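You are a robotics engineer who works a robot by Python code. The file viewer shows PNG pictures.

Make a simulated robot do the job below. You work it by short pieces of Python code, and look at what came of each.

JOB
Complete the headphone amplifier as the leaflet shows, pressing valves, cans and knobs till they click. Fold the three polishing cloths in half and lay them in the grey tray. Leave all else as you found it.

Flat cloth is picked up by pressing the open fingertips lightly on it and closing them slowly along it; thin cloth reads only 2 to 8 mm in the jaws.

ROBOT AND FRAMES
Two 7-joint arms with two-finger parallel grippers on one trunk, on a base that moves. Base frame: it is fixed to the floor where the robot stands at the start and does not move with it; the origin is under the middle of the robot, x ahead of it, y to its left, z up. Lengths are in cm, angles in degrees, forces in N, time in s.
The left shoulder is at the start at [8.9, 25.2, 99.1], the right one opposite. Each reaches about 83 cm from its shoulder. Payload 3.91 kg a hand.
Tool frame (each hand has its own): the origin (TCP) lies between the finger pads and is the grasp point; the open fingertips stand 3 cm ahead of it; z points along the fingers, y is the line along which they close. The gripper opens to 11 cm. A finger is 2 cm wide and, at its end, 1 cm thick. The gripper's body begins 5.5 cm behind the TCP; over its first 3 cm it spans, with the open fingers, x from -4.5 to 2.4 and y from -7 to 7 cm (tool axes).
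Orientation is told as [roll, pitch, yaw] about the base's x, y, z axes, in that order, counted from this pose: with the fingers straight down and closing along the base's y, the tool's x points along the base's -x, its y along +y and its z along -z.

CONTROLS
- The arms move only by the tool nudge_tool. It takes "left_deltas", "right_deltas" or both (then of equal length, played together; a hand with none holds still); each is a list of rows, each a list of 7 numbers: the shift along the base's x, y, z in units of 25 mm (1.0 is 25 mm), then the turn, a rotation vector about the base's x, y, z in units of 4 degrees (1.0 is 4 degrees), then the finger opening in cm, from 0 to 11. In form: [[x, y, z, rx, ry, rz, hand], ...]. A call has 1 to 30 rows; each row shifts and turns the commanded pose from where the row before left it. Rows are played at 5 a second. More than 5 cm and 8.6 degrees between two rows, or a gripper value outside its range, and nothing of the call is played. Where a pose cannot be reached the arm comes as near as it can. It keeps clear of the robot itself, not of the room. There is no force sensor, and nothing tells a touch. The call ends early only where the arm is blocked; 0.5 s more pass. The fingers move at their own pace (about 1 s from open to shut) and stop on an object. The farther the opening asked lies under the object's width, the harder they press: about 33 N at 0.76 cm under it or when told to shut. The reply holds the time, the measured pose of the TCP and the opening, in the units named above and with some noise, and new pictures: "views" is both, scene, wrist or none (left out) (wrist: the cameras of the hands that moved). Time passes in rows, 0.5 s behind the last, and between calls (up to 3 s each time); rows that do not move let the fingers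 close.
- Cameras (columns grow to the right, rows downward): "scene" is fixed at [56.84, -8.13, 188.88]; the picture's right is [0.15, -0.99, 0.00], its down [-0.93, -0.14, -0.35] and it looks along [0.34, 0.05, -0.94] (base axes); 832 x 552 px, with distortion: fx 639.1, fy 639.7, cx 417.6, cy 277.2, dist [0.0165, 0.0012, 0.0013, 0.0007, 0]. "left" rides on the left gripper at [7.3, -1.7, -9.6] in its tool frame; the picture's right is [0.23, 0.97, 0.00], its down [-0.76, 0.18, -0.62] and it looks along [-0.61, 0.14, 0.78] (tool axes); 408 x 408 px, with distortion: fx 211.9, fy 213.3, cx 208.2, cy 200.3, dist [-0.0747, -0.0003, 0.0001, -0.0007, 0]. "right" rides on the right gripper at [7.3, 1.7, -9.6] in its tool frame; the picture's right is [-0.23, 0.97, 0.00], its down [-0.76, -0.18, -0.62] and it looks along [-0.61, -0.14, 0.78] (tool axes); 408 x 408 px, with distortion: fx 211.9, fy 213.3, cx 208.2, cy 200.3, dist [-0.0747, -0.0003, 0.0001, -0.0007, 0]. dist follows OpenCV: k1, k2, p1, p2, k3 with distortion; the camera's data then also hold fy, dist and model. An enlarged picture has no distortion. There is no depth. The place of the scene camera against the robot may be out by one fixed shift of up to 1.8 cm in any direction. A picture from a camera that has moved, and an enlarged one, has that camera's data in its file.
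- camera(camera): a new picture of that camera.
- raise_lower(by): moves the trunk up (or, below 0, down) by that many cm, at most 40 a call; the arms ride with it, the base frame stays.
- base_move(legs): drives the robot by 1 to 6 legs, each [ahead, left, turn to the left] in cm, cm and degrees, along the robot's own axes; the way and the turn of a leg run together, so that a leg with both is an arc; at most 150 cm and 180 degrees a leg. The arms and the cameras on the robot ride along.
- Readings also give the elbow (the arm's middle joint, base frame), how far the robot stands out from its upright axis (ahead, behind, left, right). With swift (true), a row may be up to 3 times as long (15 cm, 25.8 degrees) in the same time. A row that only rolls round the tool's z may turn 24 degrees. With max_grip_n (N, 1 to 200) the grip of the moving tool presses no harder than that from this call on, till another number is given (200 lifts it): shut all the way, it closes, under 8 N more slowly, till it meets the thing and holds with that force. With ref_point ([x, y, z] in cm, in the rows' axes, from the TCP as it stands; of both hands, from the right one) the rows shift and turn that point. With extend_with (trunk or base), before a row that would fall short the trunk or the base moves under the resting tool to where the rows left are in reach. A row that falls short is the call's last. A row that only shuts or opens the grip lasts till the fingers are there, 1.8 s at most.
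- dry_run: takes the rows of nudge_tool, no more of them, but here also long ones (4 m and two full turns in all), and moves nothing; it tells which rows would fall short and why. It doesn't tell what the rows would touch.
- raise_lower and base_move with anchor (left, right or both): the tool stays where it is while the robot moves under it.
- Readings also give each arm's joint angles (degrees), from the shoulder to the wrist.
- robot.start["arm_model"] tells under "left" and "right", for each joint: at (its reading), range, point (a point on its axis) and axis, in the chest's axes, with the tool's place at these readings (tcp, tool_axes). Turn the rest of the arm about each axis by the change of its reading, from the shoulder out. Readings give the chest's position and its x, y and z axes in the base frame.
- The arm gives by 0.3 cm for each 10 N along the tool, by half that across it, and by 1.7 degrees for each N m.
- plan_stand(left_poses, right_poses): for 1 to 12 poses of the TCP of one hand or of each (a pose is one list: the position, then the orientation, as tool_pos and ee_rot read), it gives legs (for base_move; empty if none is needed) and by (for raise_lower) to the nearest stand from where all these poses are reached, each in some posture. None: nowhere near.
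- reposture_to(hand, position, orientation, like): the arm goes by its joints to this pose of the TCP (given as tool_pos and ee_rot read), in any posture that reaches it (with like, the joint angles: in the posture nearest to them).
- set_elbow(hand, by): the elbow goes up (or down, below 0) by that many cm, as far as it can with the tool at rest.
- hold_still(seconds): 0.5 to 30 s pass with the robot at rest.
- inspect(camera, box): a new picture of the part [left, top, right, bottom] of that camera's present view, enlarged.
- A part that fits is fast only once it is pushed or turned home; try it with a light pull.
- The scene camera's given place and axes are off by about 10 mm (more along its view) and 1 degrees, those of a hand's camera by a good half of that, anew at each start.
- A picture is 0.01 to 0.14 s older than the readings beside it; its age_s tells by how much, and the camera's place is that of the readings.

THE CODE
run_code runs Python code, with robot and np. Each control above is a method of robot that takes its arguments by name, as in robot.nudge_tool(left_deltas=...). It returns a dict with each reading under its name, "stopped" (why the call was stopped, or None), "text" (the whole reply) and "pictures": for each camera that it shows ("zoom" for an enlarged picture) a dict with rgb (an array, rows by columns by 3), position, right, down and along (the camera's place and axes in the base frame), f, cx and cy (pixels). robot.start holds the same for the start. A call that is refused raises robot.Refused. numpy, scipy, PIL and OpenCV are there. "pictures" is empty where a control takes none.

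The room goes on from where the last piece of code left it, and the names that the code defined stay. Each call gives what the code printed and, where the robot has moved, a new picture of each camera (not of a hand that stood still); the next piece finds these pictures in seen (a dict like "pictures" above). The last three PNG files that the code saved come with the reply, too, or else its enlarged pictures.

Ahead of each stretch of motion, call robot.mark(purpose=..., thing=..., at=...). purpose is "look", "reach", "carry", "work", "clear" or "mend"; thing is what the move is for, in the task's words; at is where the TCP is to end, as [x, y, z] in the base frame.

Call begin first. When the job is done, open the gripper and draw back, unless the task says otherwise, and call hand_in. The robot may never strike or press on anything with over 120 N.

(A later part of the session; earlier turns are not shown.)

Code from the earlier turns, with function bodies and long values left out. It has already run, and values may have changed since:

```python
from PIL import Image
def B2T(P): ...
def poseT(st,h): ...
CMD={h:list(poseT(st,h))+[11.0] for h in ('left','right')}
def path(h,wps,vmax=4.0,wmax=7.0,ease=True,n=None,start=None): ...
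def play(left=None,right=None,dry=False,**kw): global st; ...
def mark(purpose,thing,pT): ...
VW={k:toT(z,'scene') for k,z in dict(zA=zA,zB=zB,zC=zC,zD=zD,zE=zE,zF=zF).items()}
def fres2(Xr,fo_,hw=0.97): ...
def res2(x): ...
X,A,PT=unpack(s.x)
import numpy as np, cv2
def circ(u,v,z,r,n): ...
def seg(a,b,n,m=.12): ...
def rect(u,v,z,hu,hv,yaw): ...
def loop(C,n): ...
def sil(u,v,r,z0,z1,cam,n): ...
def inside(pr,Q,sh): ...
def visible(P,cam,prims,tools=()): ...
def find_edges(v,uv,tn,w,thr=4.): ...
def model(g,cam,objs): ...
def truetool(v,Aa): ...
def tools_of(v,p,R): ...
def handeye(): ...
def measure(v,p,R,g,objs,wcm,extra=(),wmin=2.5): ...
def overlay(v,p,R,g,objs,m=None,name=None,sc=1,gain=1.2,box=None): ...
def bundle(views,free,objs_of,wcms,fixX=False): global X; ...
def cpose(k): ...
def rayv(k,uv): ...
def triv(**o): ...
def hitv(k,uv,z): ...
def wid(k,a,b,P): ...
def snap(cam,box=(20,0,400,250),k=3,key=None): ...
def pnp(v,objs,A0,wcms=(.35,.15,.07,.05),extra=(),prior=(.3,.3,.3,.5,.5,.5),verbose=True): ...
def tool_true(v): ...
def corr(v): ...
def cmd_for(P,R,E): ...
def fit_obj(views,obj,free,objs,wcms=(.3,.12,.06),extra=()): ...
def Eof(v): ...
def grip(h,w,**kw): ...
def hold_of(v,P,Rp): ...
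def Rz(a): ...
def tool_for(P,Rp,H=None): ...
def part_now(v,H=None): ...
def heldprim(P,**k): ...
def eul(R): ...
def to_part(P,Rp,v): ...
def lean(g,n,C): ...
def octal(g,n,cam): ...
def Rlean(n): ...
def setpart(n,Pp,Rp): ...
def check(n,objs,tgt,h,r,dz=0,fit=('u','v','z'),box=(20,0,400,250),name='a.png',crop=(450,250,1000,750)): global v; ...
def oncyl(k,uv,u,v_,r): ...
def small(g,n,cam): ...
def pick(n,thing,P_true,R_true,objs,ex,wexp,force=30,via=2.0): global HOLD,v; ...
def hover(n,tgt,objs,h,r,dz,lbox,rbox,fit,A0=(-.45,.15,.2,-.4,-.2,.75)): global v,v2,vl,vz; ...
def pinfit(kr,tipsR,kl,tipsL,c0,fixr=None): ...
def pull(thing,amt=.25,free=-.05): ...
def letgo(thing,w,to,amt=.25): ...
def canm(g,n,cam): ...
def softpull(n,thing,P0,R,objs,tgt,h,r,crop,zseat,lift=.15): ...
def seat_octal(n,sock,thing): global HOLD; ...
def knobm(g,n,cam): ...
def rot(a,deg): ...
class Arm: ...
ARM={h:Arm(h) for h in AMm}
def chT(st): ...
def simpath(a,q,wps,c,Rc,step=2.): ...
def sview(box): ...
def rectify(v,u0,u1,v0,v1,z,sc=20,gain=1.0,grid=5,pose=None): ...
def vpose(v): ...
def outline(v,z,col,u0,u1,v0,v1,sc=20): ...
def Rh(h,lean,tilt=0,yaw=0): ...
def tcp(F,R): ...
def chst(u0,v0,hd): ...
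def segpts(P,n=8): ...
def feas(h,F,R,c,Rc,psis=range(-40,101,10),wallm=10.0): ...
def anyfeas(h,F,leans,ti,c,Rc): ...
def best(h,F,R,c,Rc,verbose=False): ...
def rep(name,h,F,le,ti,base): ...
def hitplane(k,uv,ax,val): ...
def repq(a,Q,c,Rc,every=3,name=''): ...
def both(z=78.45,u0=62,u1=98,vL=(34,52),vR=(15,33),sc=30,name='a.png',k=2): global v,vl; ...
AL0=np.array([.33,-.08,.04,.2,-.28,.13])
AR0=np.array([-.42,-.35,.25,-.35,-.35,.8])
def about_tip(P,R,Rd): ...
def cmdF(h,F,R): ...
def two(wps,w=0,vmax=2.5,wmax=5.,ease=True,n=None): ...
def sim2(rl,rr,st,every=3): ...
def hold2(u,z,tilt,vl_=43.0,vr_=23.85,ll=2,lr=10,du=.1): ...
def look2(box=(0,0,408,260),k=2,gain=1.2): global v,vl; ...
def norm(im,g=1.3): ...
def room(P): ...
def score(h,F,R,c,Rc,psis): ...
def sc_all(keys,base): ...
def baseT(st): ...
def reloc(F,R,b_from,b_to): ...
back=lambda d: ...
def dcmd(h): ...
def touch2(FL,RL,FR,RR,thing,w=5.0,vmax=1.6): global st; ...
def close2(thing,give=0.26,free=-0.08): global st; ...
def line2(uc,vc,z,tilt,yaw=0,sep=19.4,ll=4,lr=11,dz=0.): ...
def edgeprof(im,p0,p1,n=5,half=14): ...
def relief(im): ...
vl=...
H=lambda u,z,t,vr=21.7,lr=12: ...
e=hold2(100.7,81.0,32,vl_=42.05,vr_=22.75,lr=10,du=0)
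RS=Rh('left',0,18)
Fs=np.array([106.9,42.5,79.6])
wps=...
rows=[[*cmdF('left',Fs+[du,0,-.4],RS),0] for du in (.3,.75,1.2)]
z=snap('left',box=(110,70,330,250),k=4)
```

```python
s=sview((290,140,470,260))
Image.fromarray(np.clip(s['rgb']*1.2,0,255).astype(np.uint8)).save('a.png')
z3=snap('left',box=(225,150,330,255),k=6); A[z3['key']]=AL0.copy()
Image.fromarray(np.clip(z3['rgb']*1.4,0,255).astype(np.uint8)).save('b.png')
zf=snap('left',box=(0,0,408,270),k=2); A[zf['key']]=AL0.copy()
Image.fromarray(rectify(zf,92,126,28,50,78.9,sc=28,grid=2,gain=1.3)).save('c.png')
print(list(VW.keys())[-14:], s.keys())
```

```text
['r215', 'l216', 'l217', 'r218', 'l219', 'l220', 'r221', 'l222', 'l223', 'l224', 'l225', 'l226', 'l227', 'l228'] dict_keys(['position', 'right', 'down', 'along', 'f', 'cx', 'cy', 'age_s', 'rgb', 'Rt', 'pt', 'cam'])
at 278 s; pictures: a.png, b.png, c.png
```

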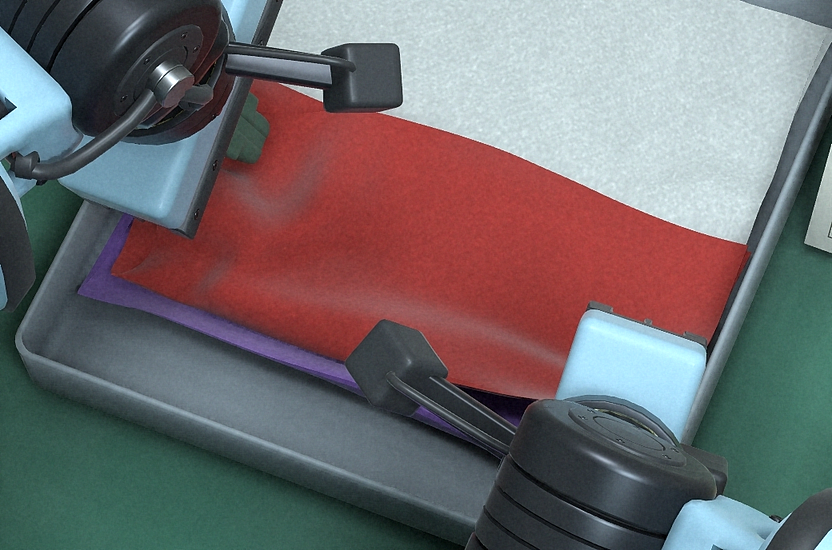

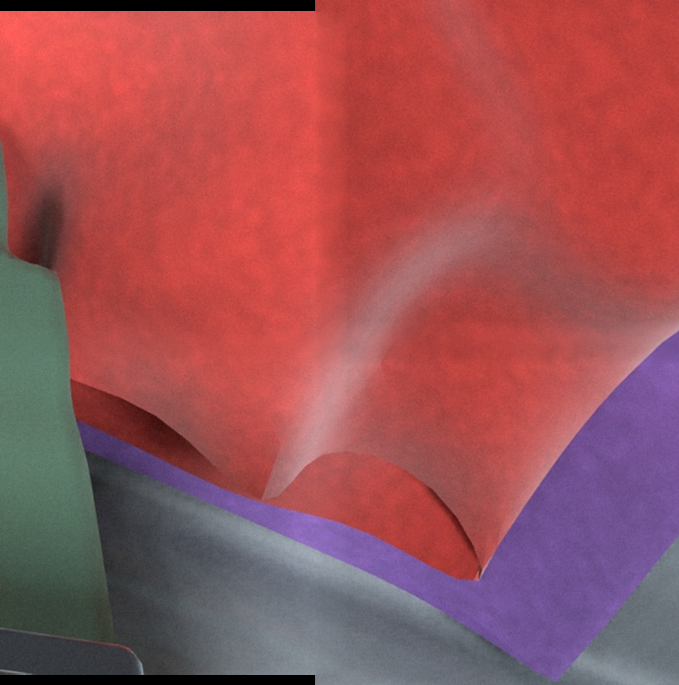

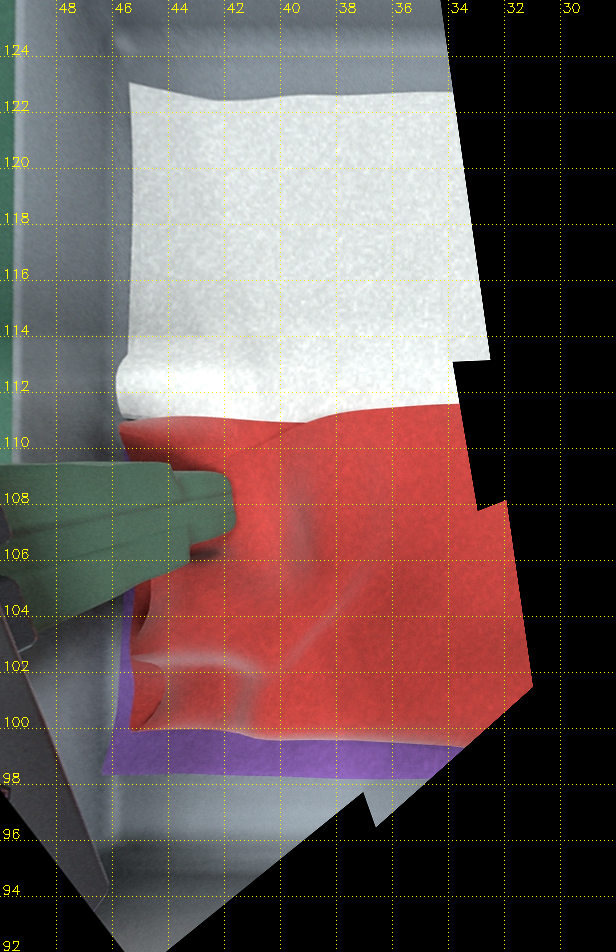

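```python
rows=[[*cmdF('left',Fs+[du,0,dz],RS),0] for du,dz in ((1.25,-.22),(1.6,-.18),(2.0,-.18),(2.3,-.18))]
mark('work','red cloth, smooth the top corner',rows[-1][0])
st=play(left=rows)
z=snap('left',box=(110,70,340,260),k=4); A[z['key']]=AL0.copy()
Image.fromarray(np.clip(z['rgb']*1.3,0,255).astype(np.uint8)).save('b.png')
Image.fromarray(rectify(z,96,113,34,48,79.0,sc=55,grid=2,gain=1.3)).save('c.png')
```

```text
left T [108.01  42.66  82.14] [-18.    0.5  89.7] w 0.0 dcmd [ 0.04  0.13 -0.06] [-0.3   0.05 -0.17] q [129.  22. -95.  48. -91.  72. -69.]
t 279.4 stopped None chest [ 42.45  12.61 100.47]
at 279 s; pictures: scene, left, b.png, c.png
```

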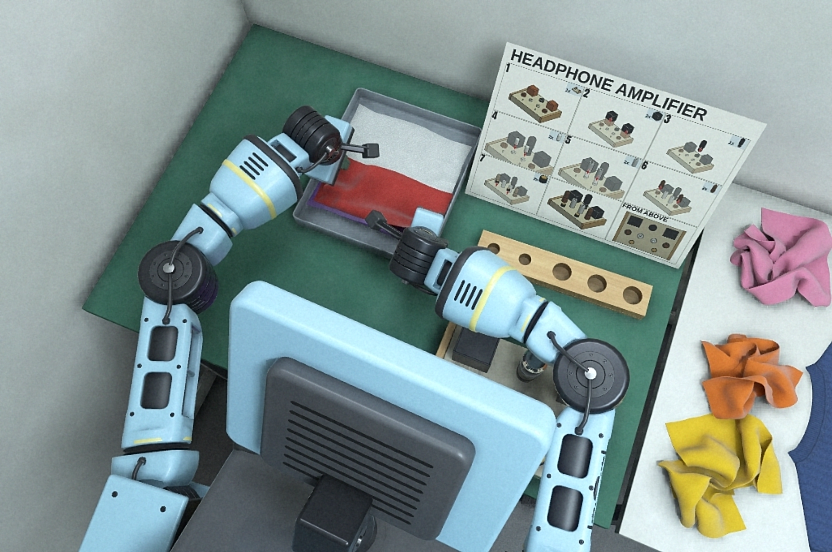

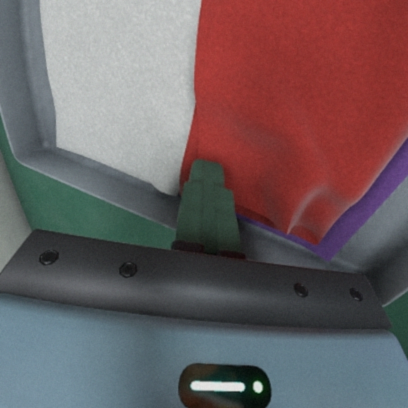

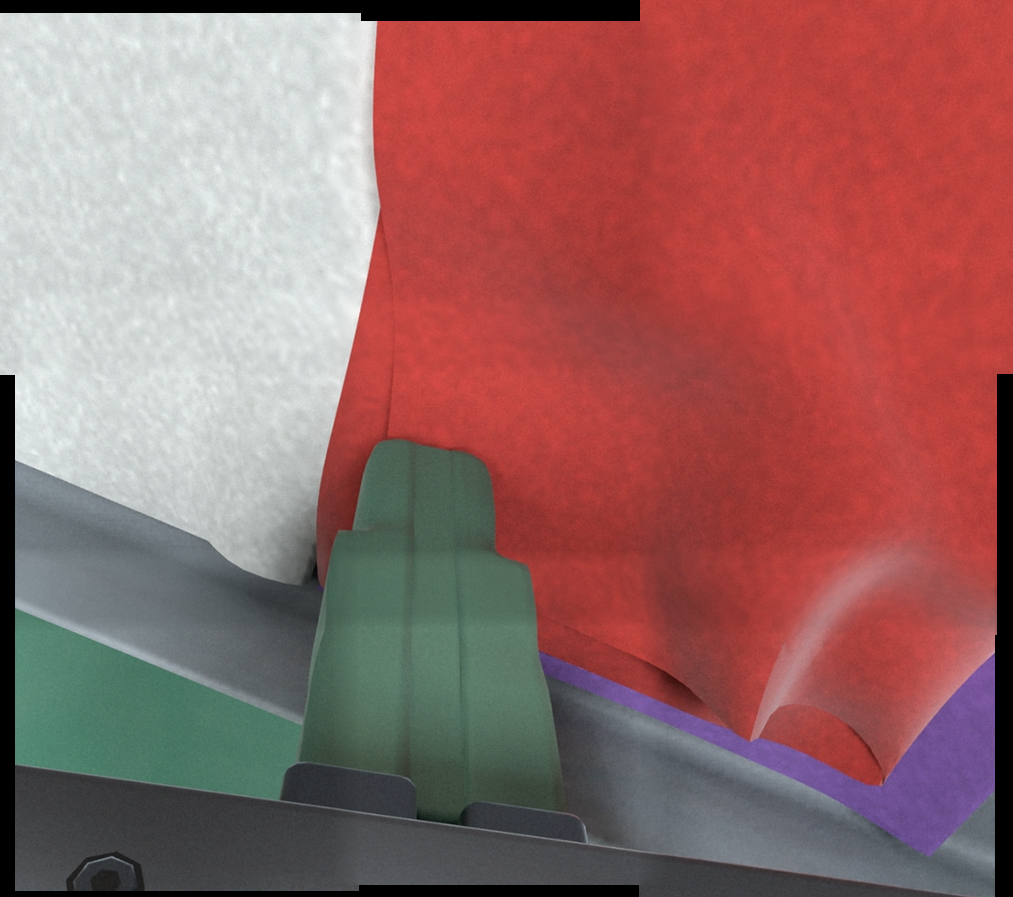

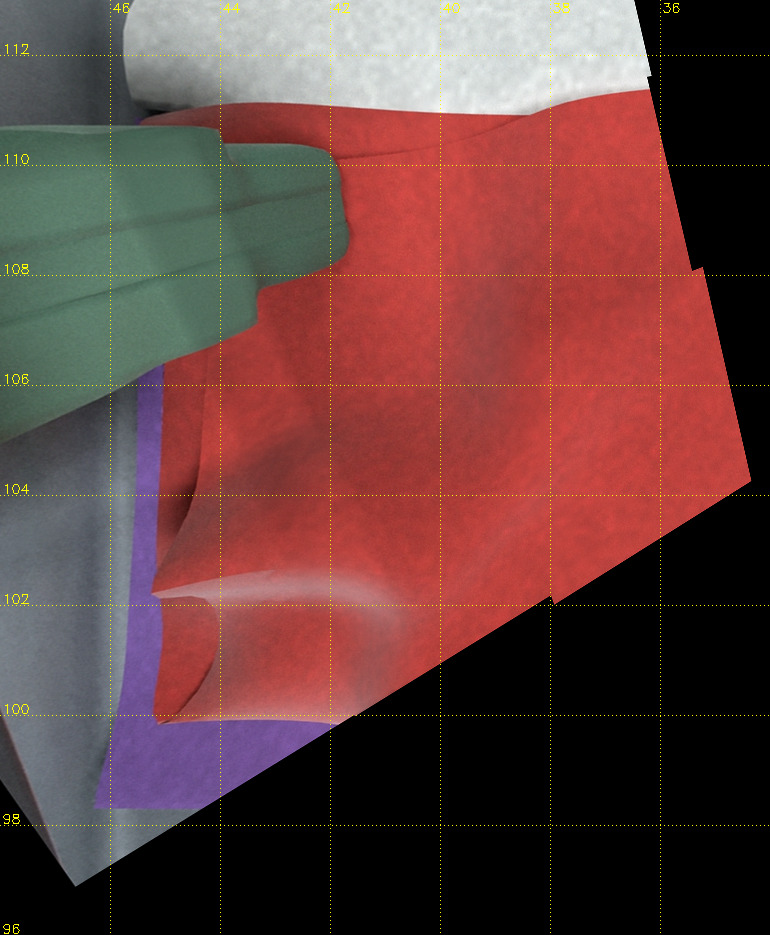

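```python
F0=Fs+[2.3,0,-.18]
wps=[(*cmdF('left',F0+[0,0,1.2],RS),0),(*cmdF('left',F0+[-1.5,1.2,4.5],RS),0),(*cmdF('left',F0+[-5,3.0,8],RS),1.8)]
rows=path('left',wps,vmax=2.2)
mark('clear','red cloth, left fingers',rows[-1][0])
st=play(left=rows)
z=snap('left',box=(100,30,320,210),k=4); A[z['key']]=AL0.copy()
Image.fromarray(np.clip(z['rgb']*1.3,0,255).astype(np.uint8)).save('b.png')
Image.fromarray(rectify(z,96,114,32,48,79.0,sc=50,grid=2,gain=1.3)).save('c.png')
s=sview((290,140,470,260))
Image.fromarray(np.clip(s['rgb']*1.2,0,255).astype(np.uint8)).save('a.png')
```

```text
left T [102.94  45.66  90.16] [-17.9   0.4  90. ] w 1.82 dcmd [-0.03  0.13 -0.04] [-0.2   0.15  0.13] q [139.  34. -96.  66. -88.  79. -63.]
t 281.1 stopped None chest [ 42.48  12.61 100.3 ]
at 281 s; pictures: scene, left, b.png, c.png, a.png
```

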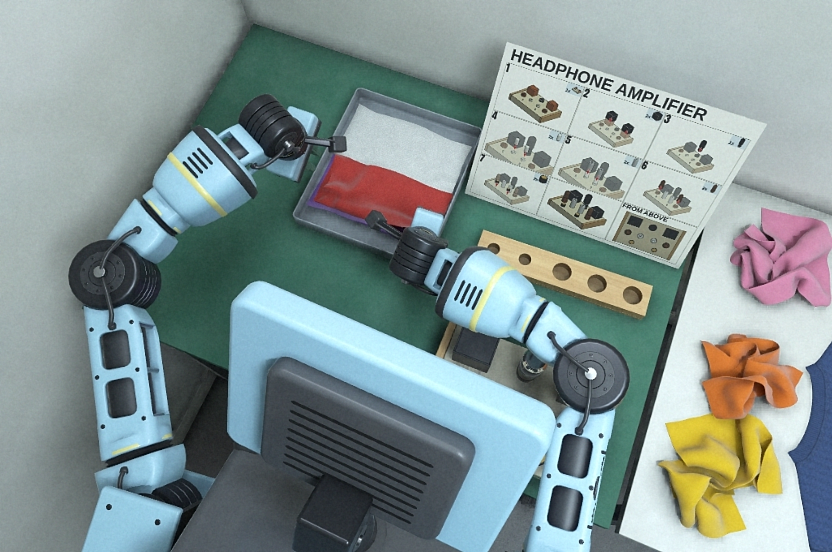

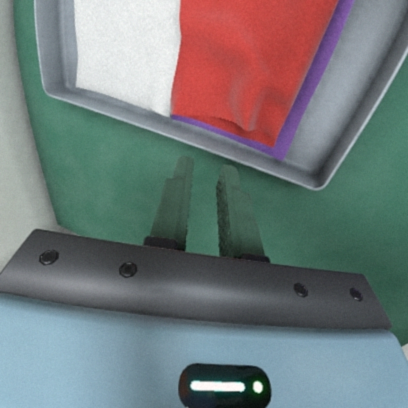

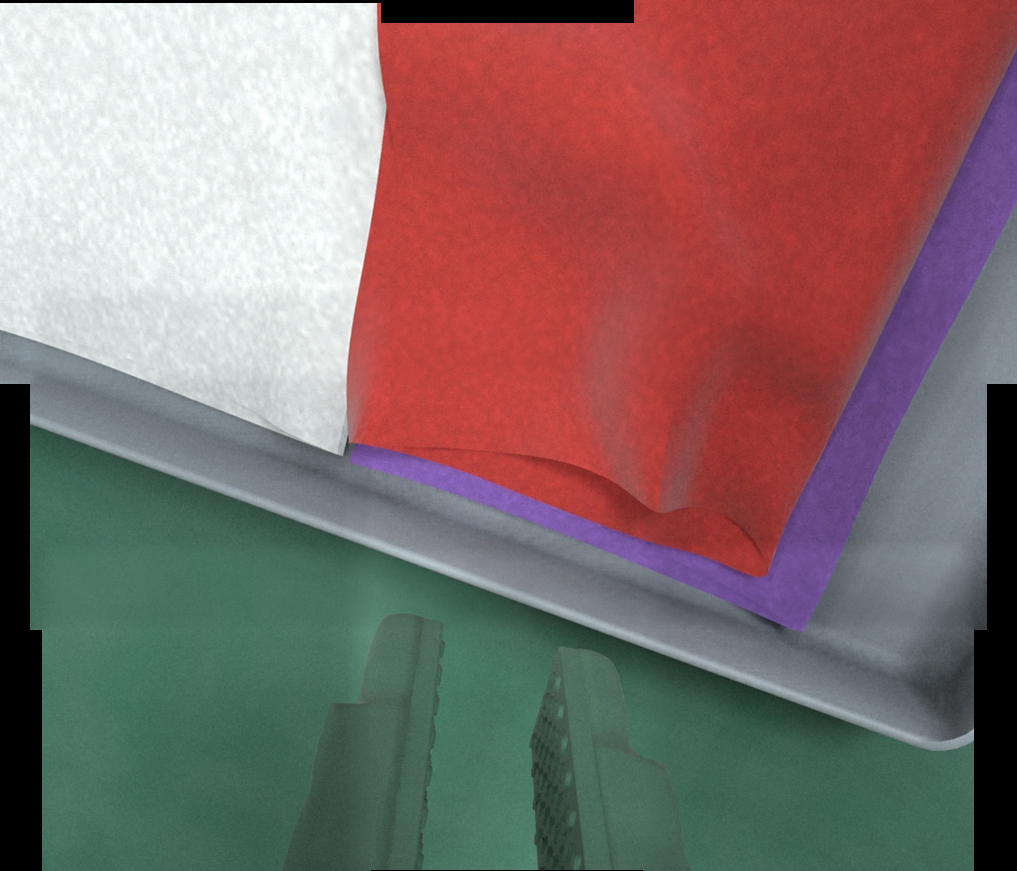

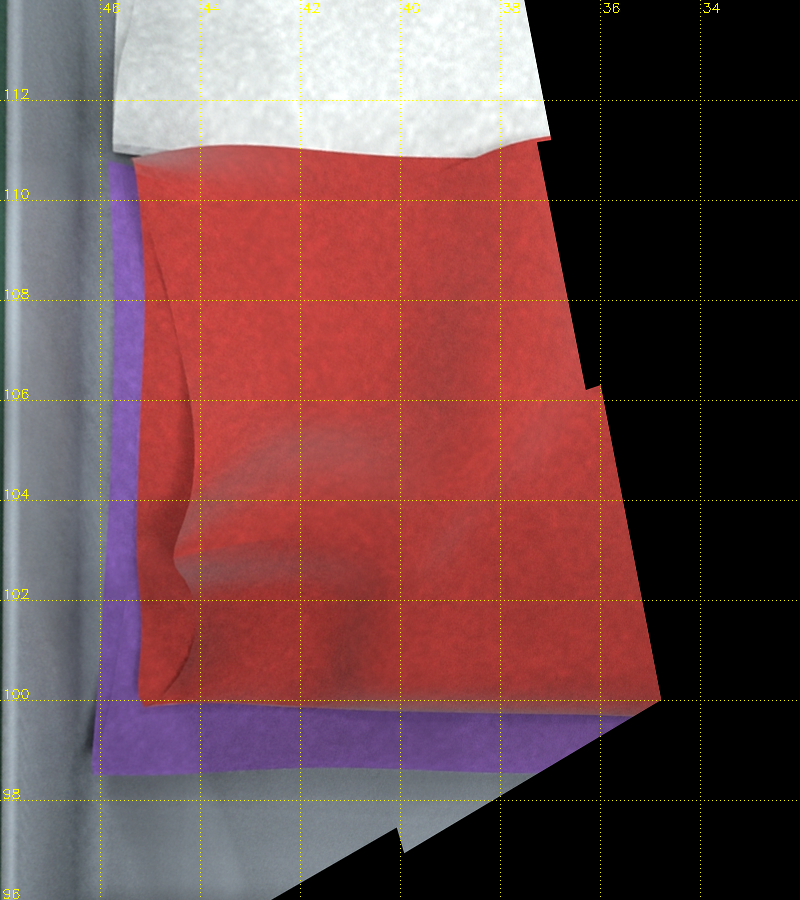

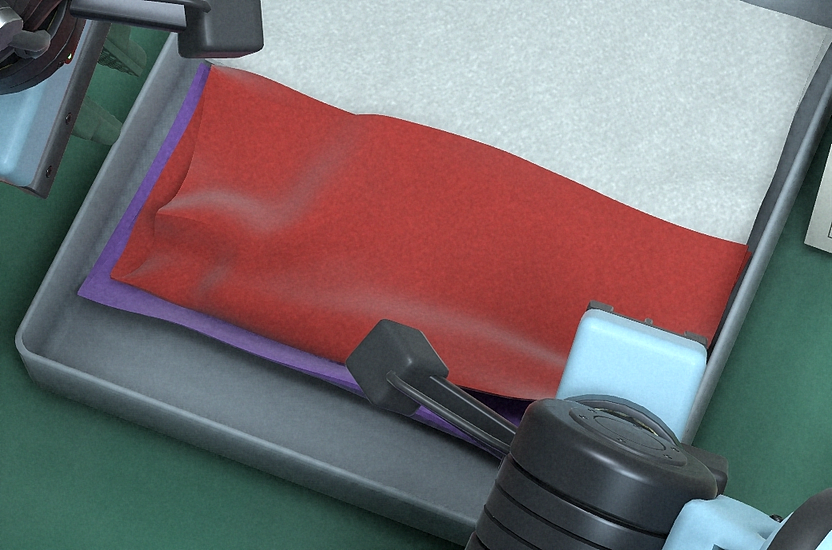

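```python
FR,RR_=e[2],e[3]
a=cmdF('right',FR,RR_); b=cmdF('right',FR-4*RR_[:,2],RR_)
rr=[(a[0],a[1],1.8)]+path('right',[(b[0],b[1],1.8)],vmax=1.5,start=[a[0],a[1],1.8])
R2=Rh('right',10,28)
up=path('right',[(*cmdF('right',np.array([95.5,21.5,91.0]),R2),3),(*cmdF('right',np.array([88,20.5,98.0]),R2),6)],vmax=2.6,start=list(rr[-1]))
rr=rr+up
RL2=Rh('left',2,22)
rl=path('left',[(*cmdF('left',np.array([88,47.5,97.5]),RL2),6)],n=len(rr))
sim2(rl,rr,st); print(len(rr))
d=play(left=rl,right=rr,dry=True)
```

```text
left min margin 16 J4 min 69 room [12.6 25.  42.7] elbow v max 65.9 end q [154  57 -93 106 -86  91 -46] psi -2
right min margin 17 J4 min 79 room [59.2 21.   8.5] elbow v max -9.5 end q [153  13 -90  98 -91  83   1] psi 16
13
every row is in reach
at 281 s; pictures: scene
```

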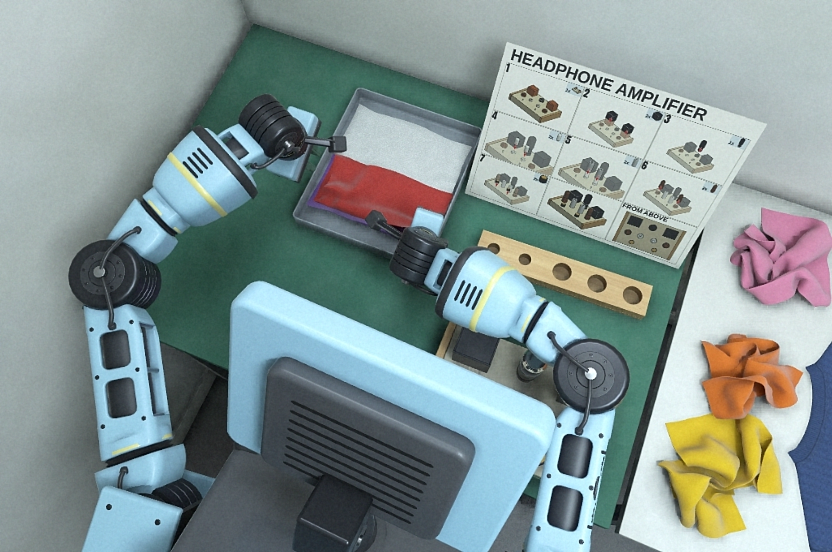

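```python
mark('clear','red cloth, let go and draw back',rr[-1][0]); st=play(left=rl,right=rr)
look2(box=(0,0,408,260))
s=sview((280,80,490,280))
Image.fromarray(np.clip(s['rgb']*1.1,0,255).astype(np.uint8)).save('a.png')
```

```text
left T [ 86.58  47.63 100.11] [-22.   -1.8  90.7] w 6.01 dcmd [ 0.   0.2 -0.1] [0.15 0.06 0.08] q [154.  57. -92. 106. -86.  91. -47.]
right T [ 86.99  20.24 100.47] [ 28.8   9.3 -85.9] w 6.01 dcmd [-0.08 -0.09  0.01] [ 0.21 -0.14  0.1 ] q [154.  13. -90.  98. -91.  83.   1.]
t 284.4 stopped None chest [ 42.47  12.61 100.33]
at 284 s; pictures: scene, right, left, b.png, c.png, a.png
```

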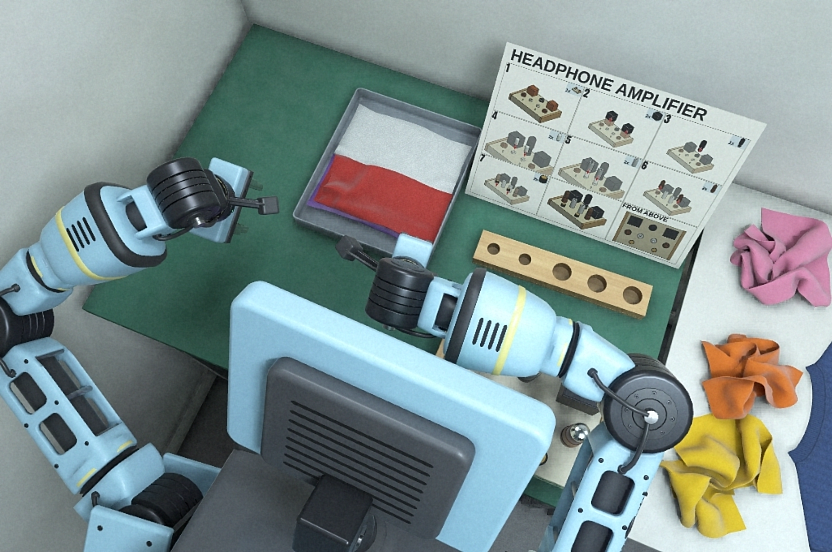

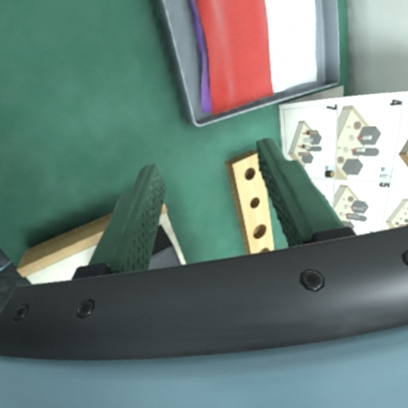

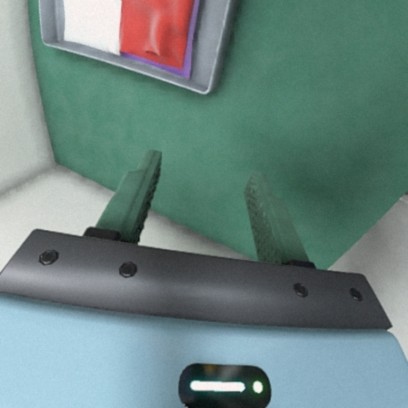

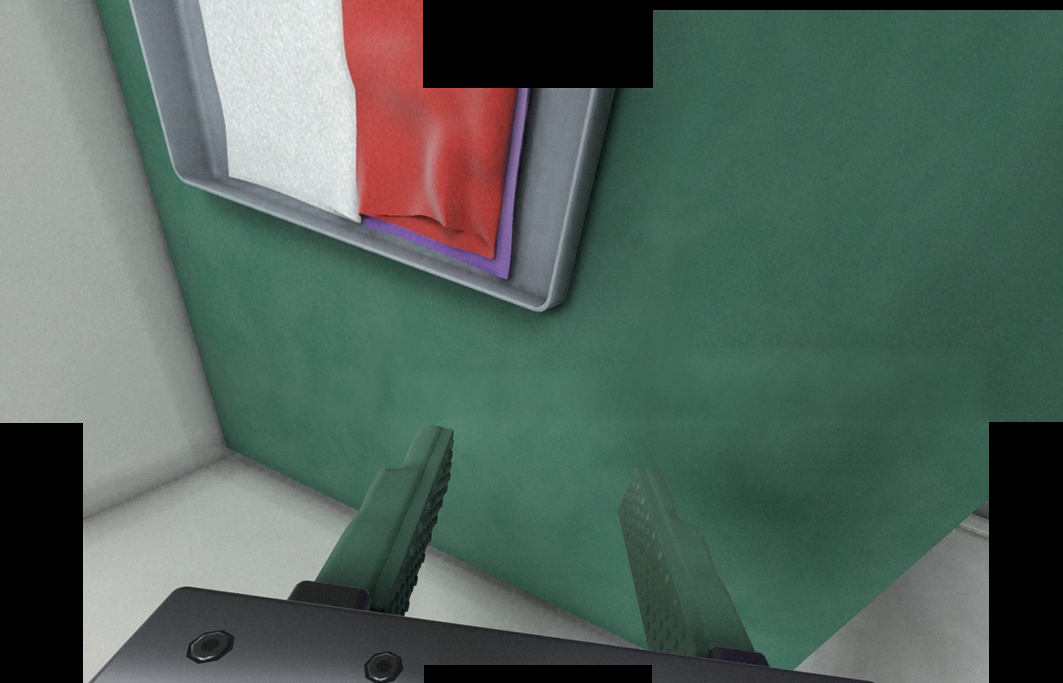

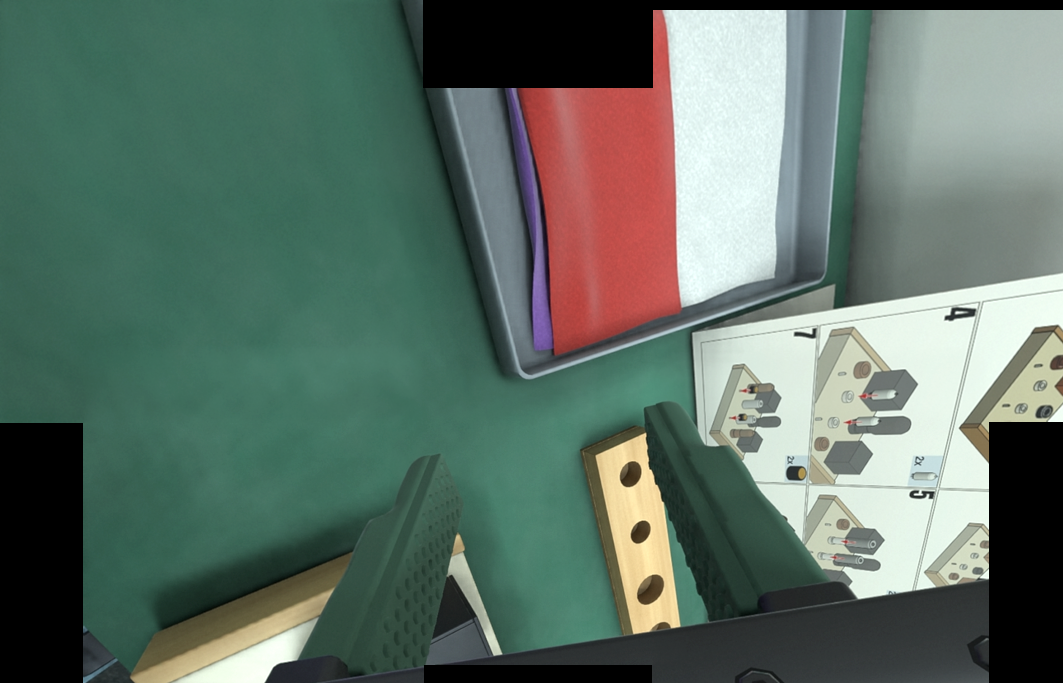

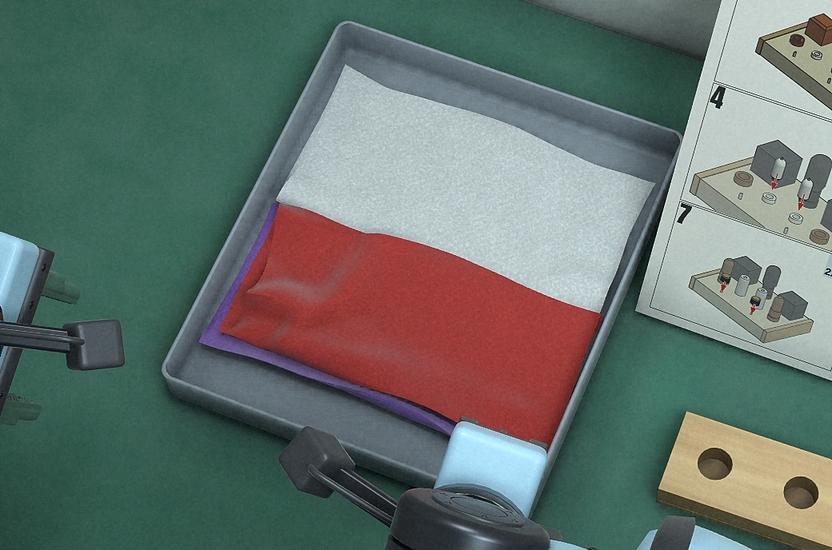

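```python
z=snap('right',box=(170,0,350,135),k=5); A[z['key']]=AR0.copy()
Image.fromarray(np.clip(z['rgb']*1.1,0,255).astype(np.uint8)).save('b.png')
Image.fromarray(np.hstack([rectify(vl,92,126,34,49,79.1,sc=26,grid=2,gain=1.2),rectify(z,92,126,17,34,79.1,sc=26,grid=2,gain=1.0)])).save('c.png')
s=sview((430,300,680,520)); Image.fromarray(np.clip(s['rgb']*1.2,0,255).astype(np.uint8)).save('a.png')
c,Rc=chT(st)
for h in ('left','right'):
    P=ARM[h].world(np.array(st[h+'_joint angles']),c,Rc)[2]
    print(h,np.round(P,1).tolist())
    for b in (0,5,10,15,20,25):
        d=np.array([-np.cos(np.radians(5.9)),-np.sin(np.radians(5.9)),0])*b
        print('  ',b,np.round(room(np.array(P)+d),1))
print(baseT(st)); print(B2T(np.zeros(3)) if callable(B2T) else B2T)
```

```text
left [[42.2, 30.9, 99.1], [41.4, 37.8, 99.1], [45.4, 46.7, 101.6], [56.9, 65.9, 108.5], [65.4, 61.3, 112.2], [79.5, 47.0, 117.7], [81.6, 47.2, 112.6]]
   0 [12.6 31.3 44.7]
   5 [13.1 33.3 46.3]
   10 [13.6 35.3 46.2]
   15 [14.1 37.4 46.6]
   20 [14.6 39.4 47.5]
   25 [15.1 99.  48.9]
right [[46.0, -5.3, 99.1], [46.7, -12.3, 99.1], [55.5, -13.6, 103.6], [76.4, -13.8, 114.4], [78.8, -4.0, 116.1], [78.1, 16.9, 116.9], [80.7, 17.8, 112.2]]
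   0 [61.6 27.6 19.3]
   5 [62.1 29.3 21.6]
   10 [62.6 32.7 23.9]
   15 [63.2 34.4 26.3]
   20 [63.7 38.3 28.9]
   25 [64.2 99.  32.1]
[35.49 11.98  5.9 ]
[0. 0. 0.]
at 284 s; pictures: b.png, c.png, a.png
```

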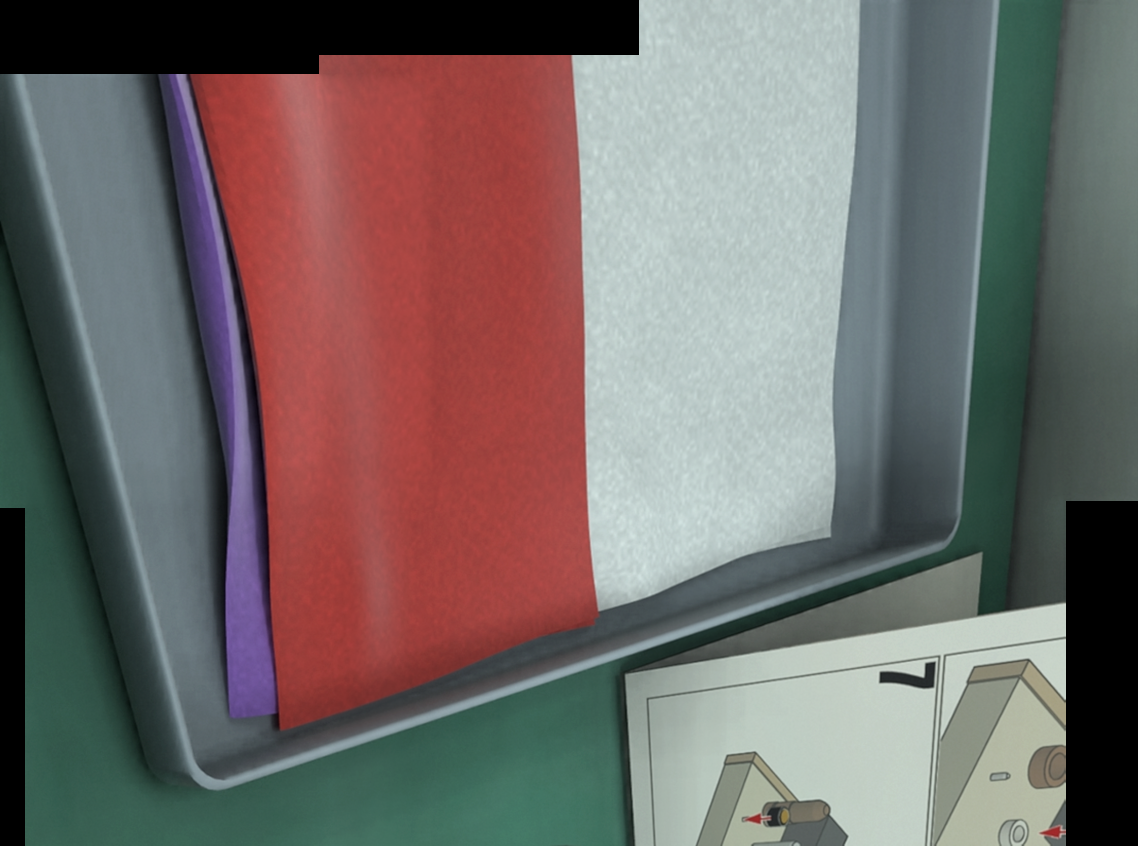

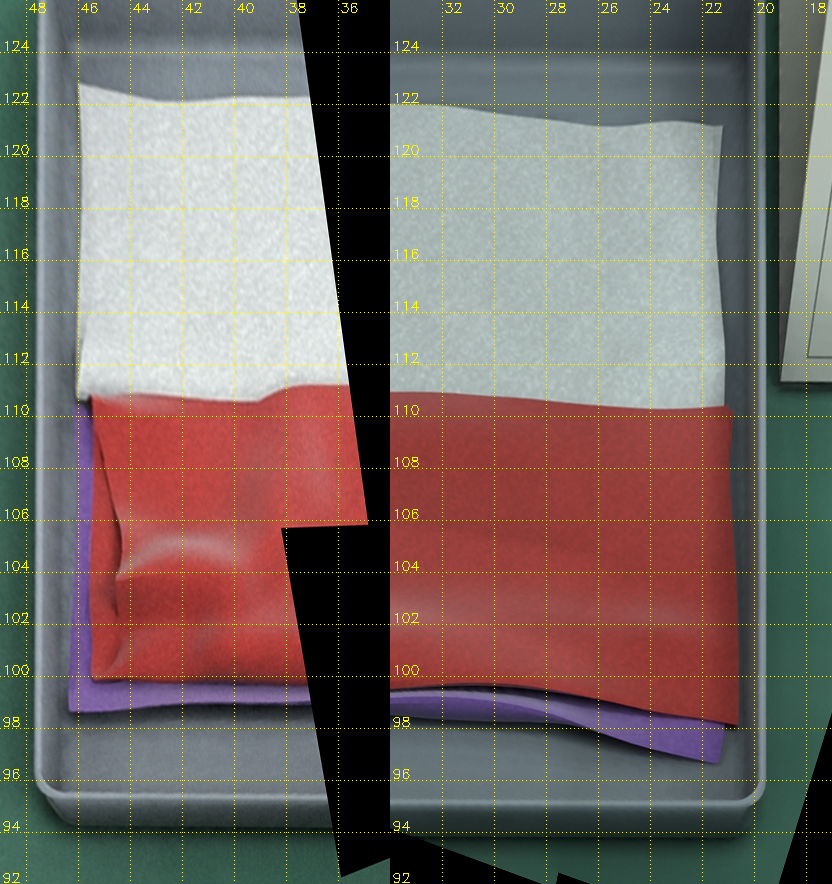

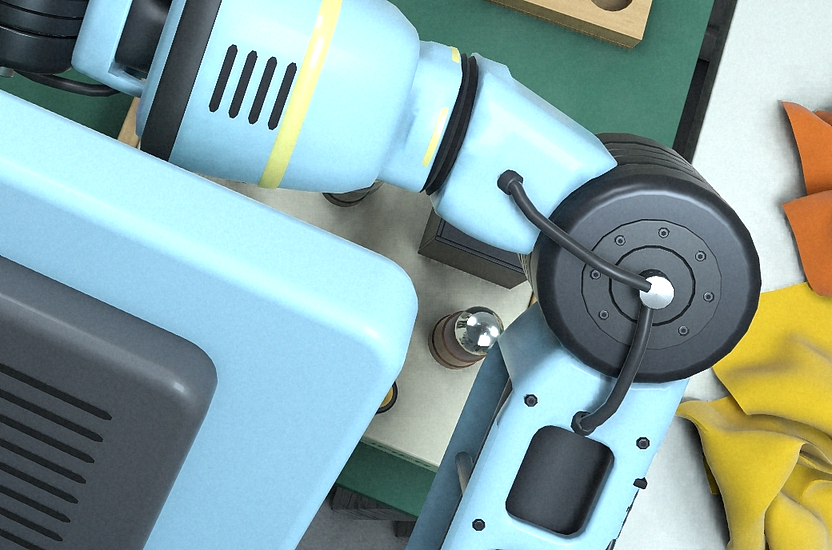

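```python
pe=CMD['right'][0]-30*np.array([np.cos(np.radians(5.9)),np.sin(np.radians(5.9)),0])
mark('clear','draw back from the amplifier and tray',pe)
st=robot.base_move(legs=[[-30,0,0]])
print(st['stopped'],baseT(st))
for h in ('left','right'): CMD[h][:2]=poseT(st,h)
s=sview((410,300,640,510)); Image.fromarray(np.clip(s['rgb']*1.15,0,255).astype(np.uint8)).save('a.png')
s1=sview((470,130,700,280)); Image.fromarray(s1['rgb']).save('b.png')
Image.fromarray(robot.start['pictures']['scene']['rgb']).save('c.png')
```

```text
None [4.9  8.85 6.5 ]
at 287 s; pictures: scene, right, left, a.png, b.png, c.png
```

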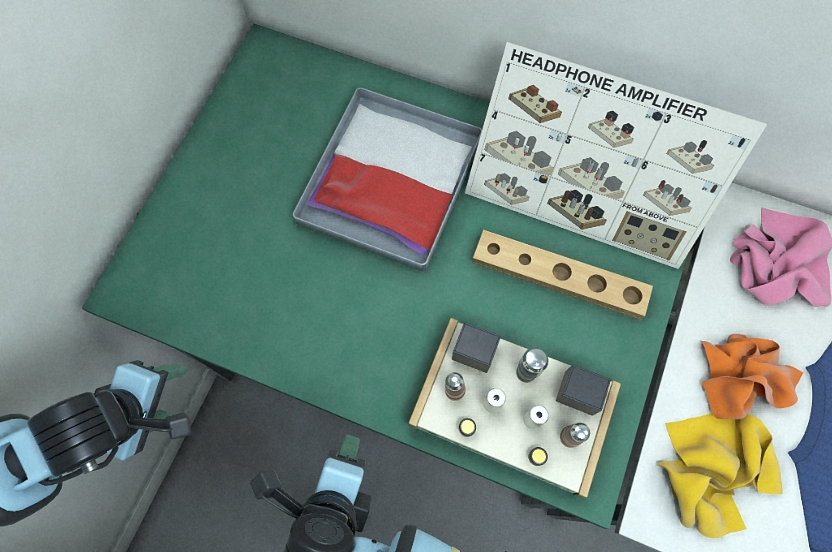

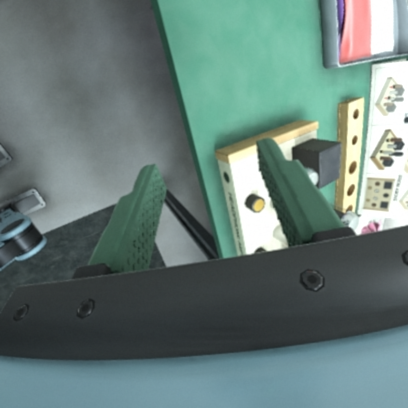

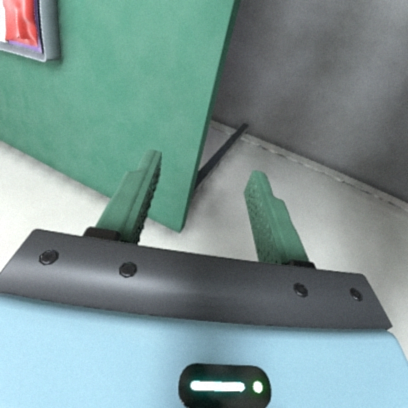

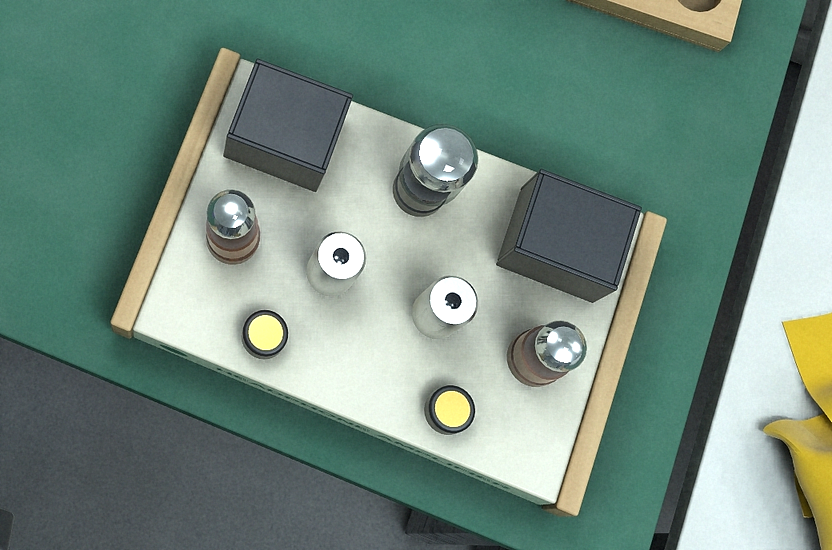

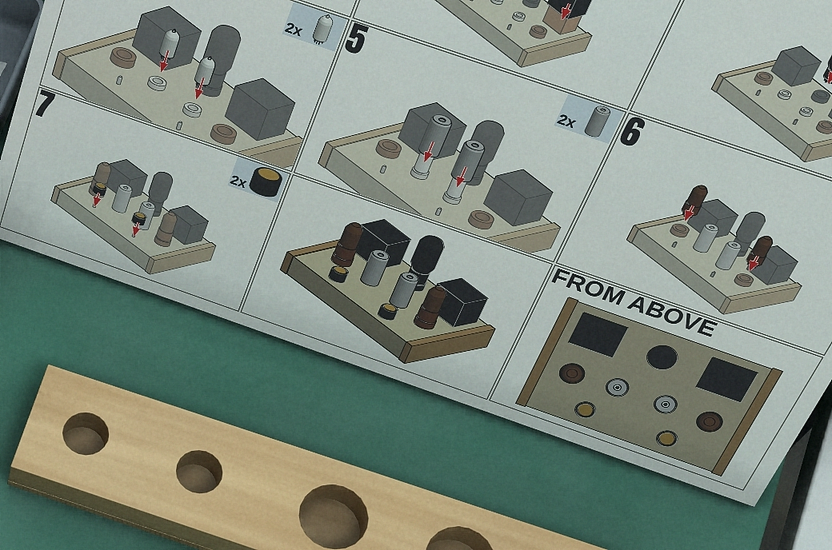

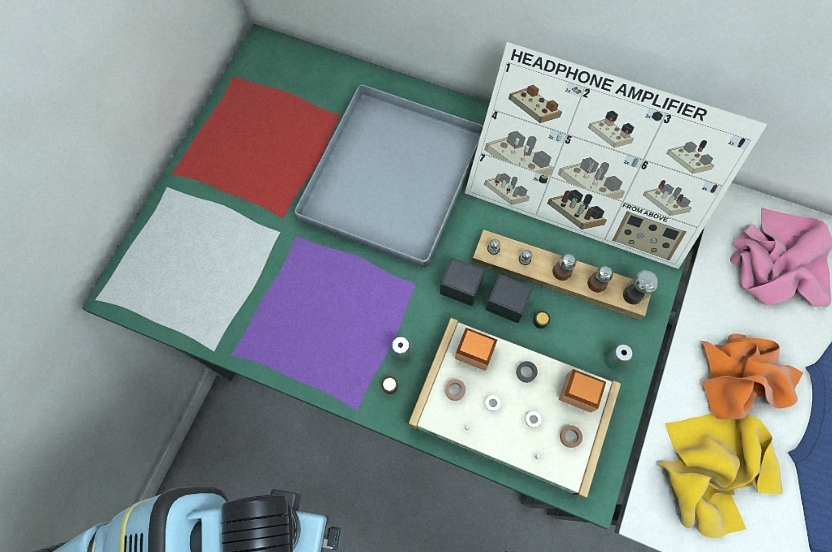

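Request:
hand_in()

```text
Handed in.
```

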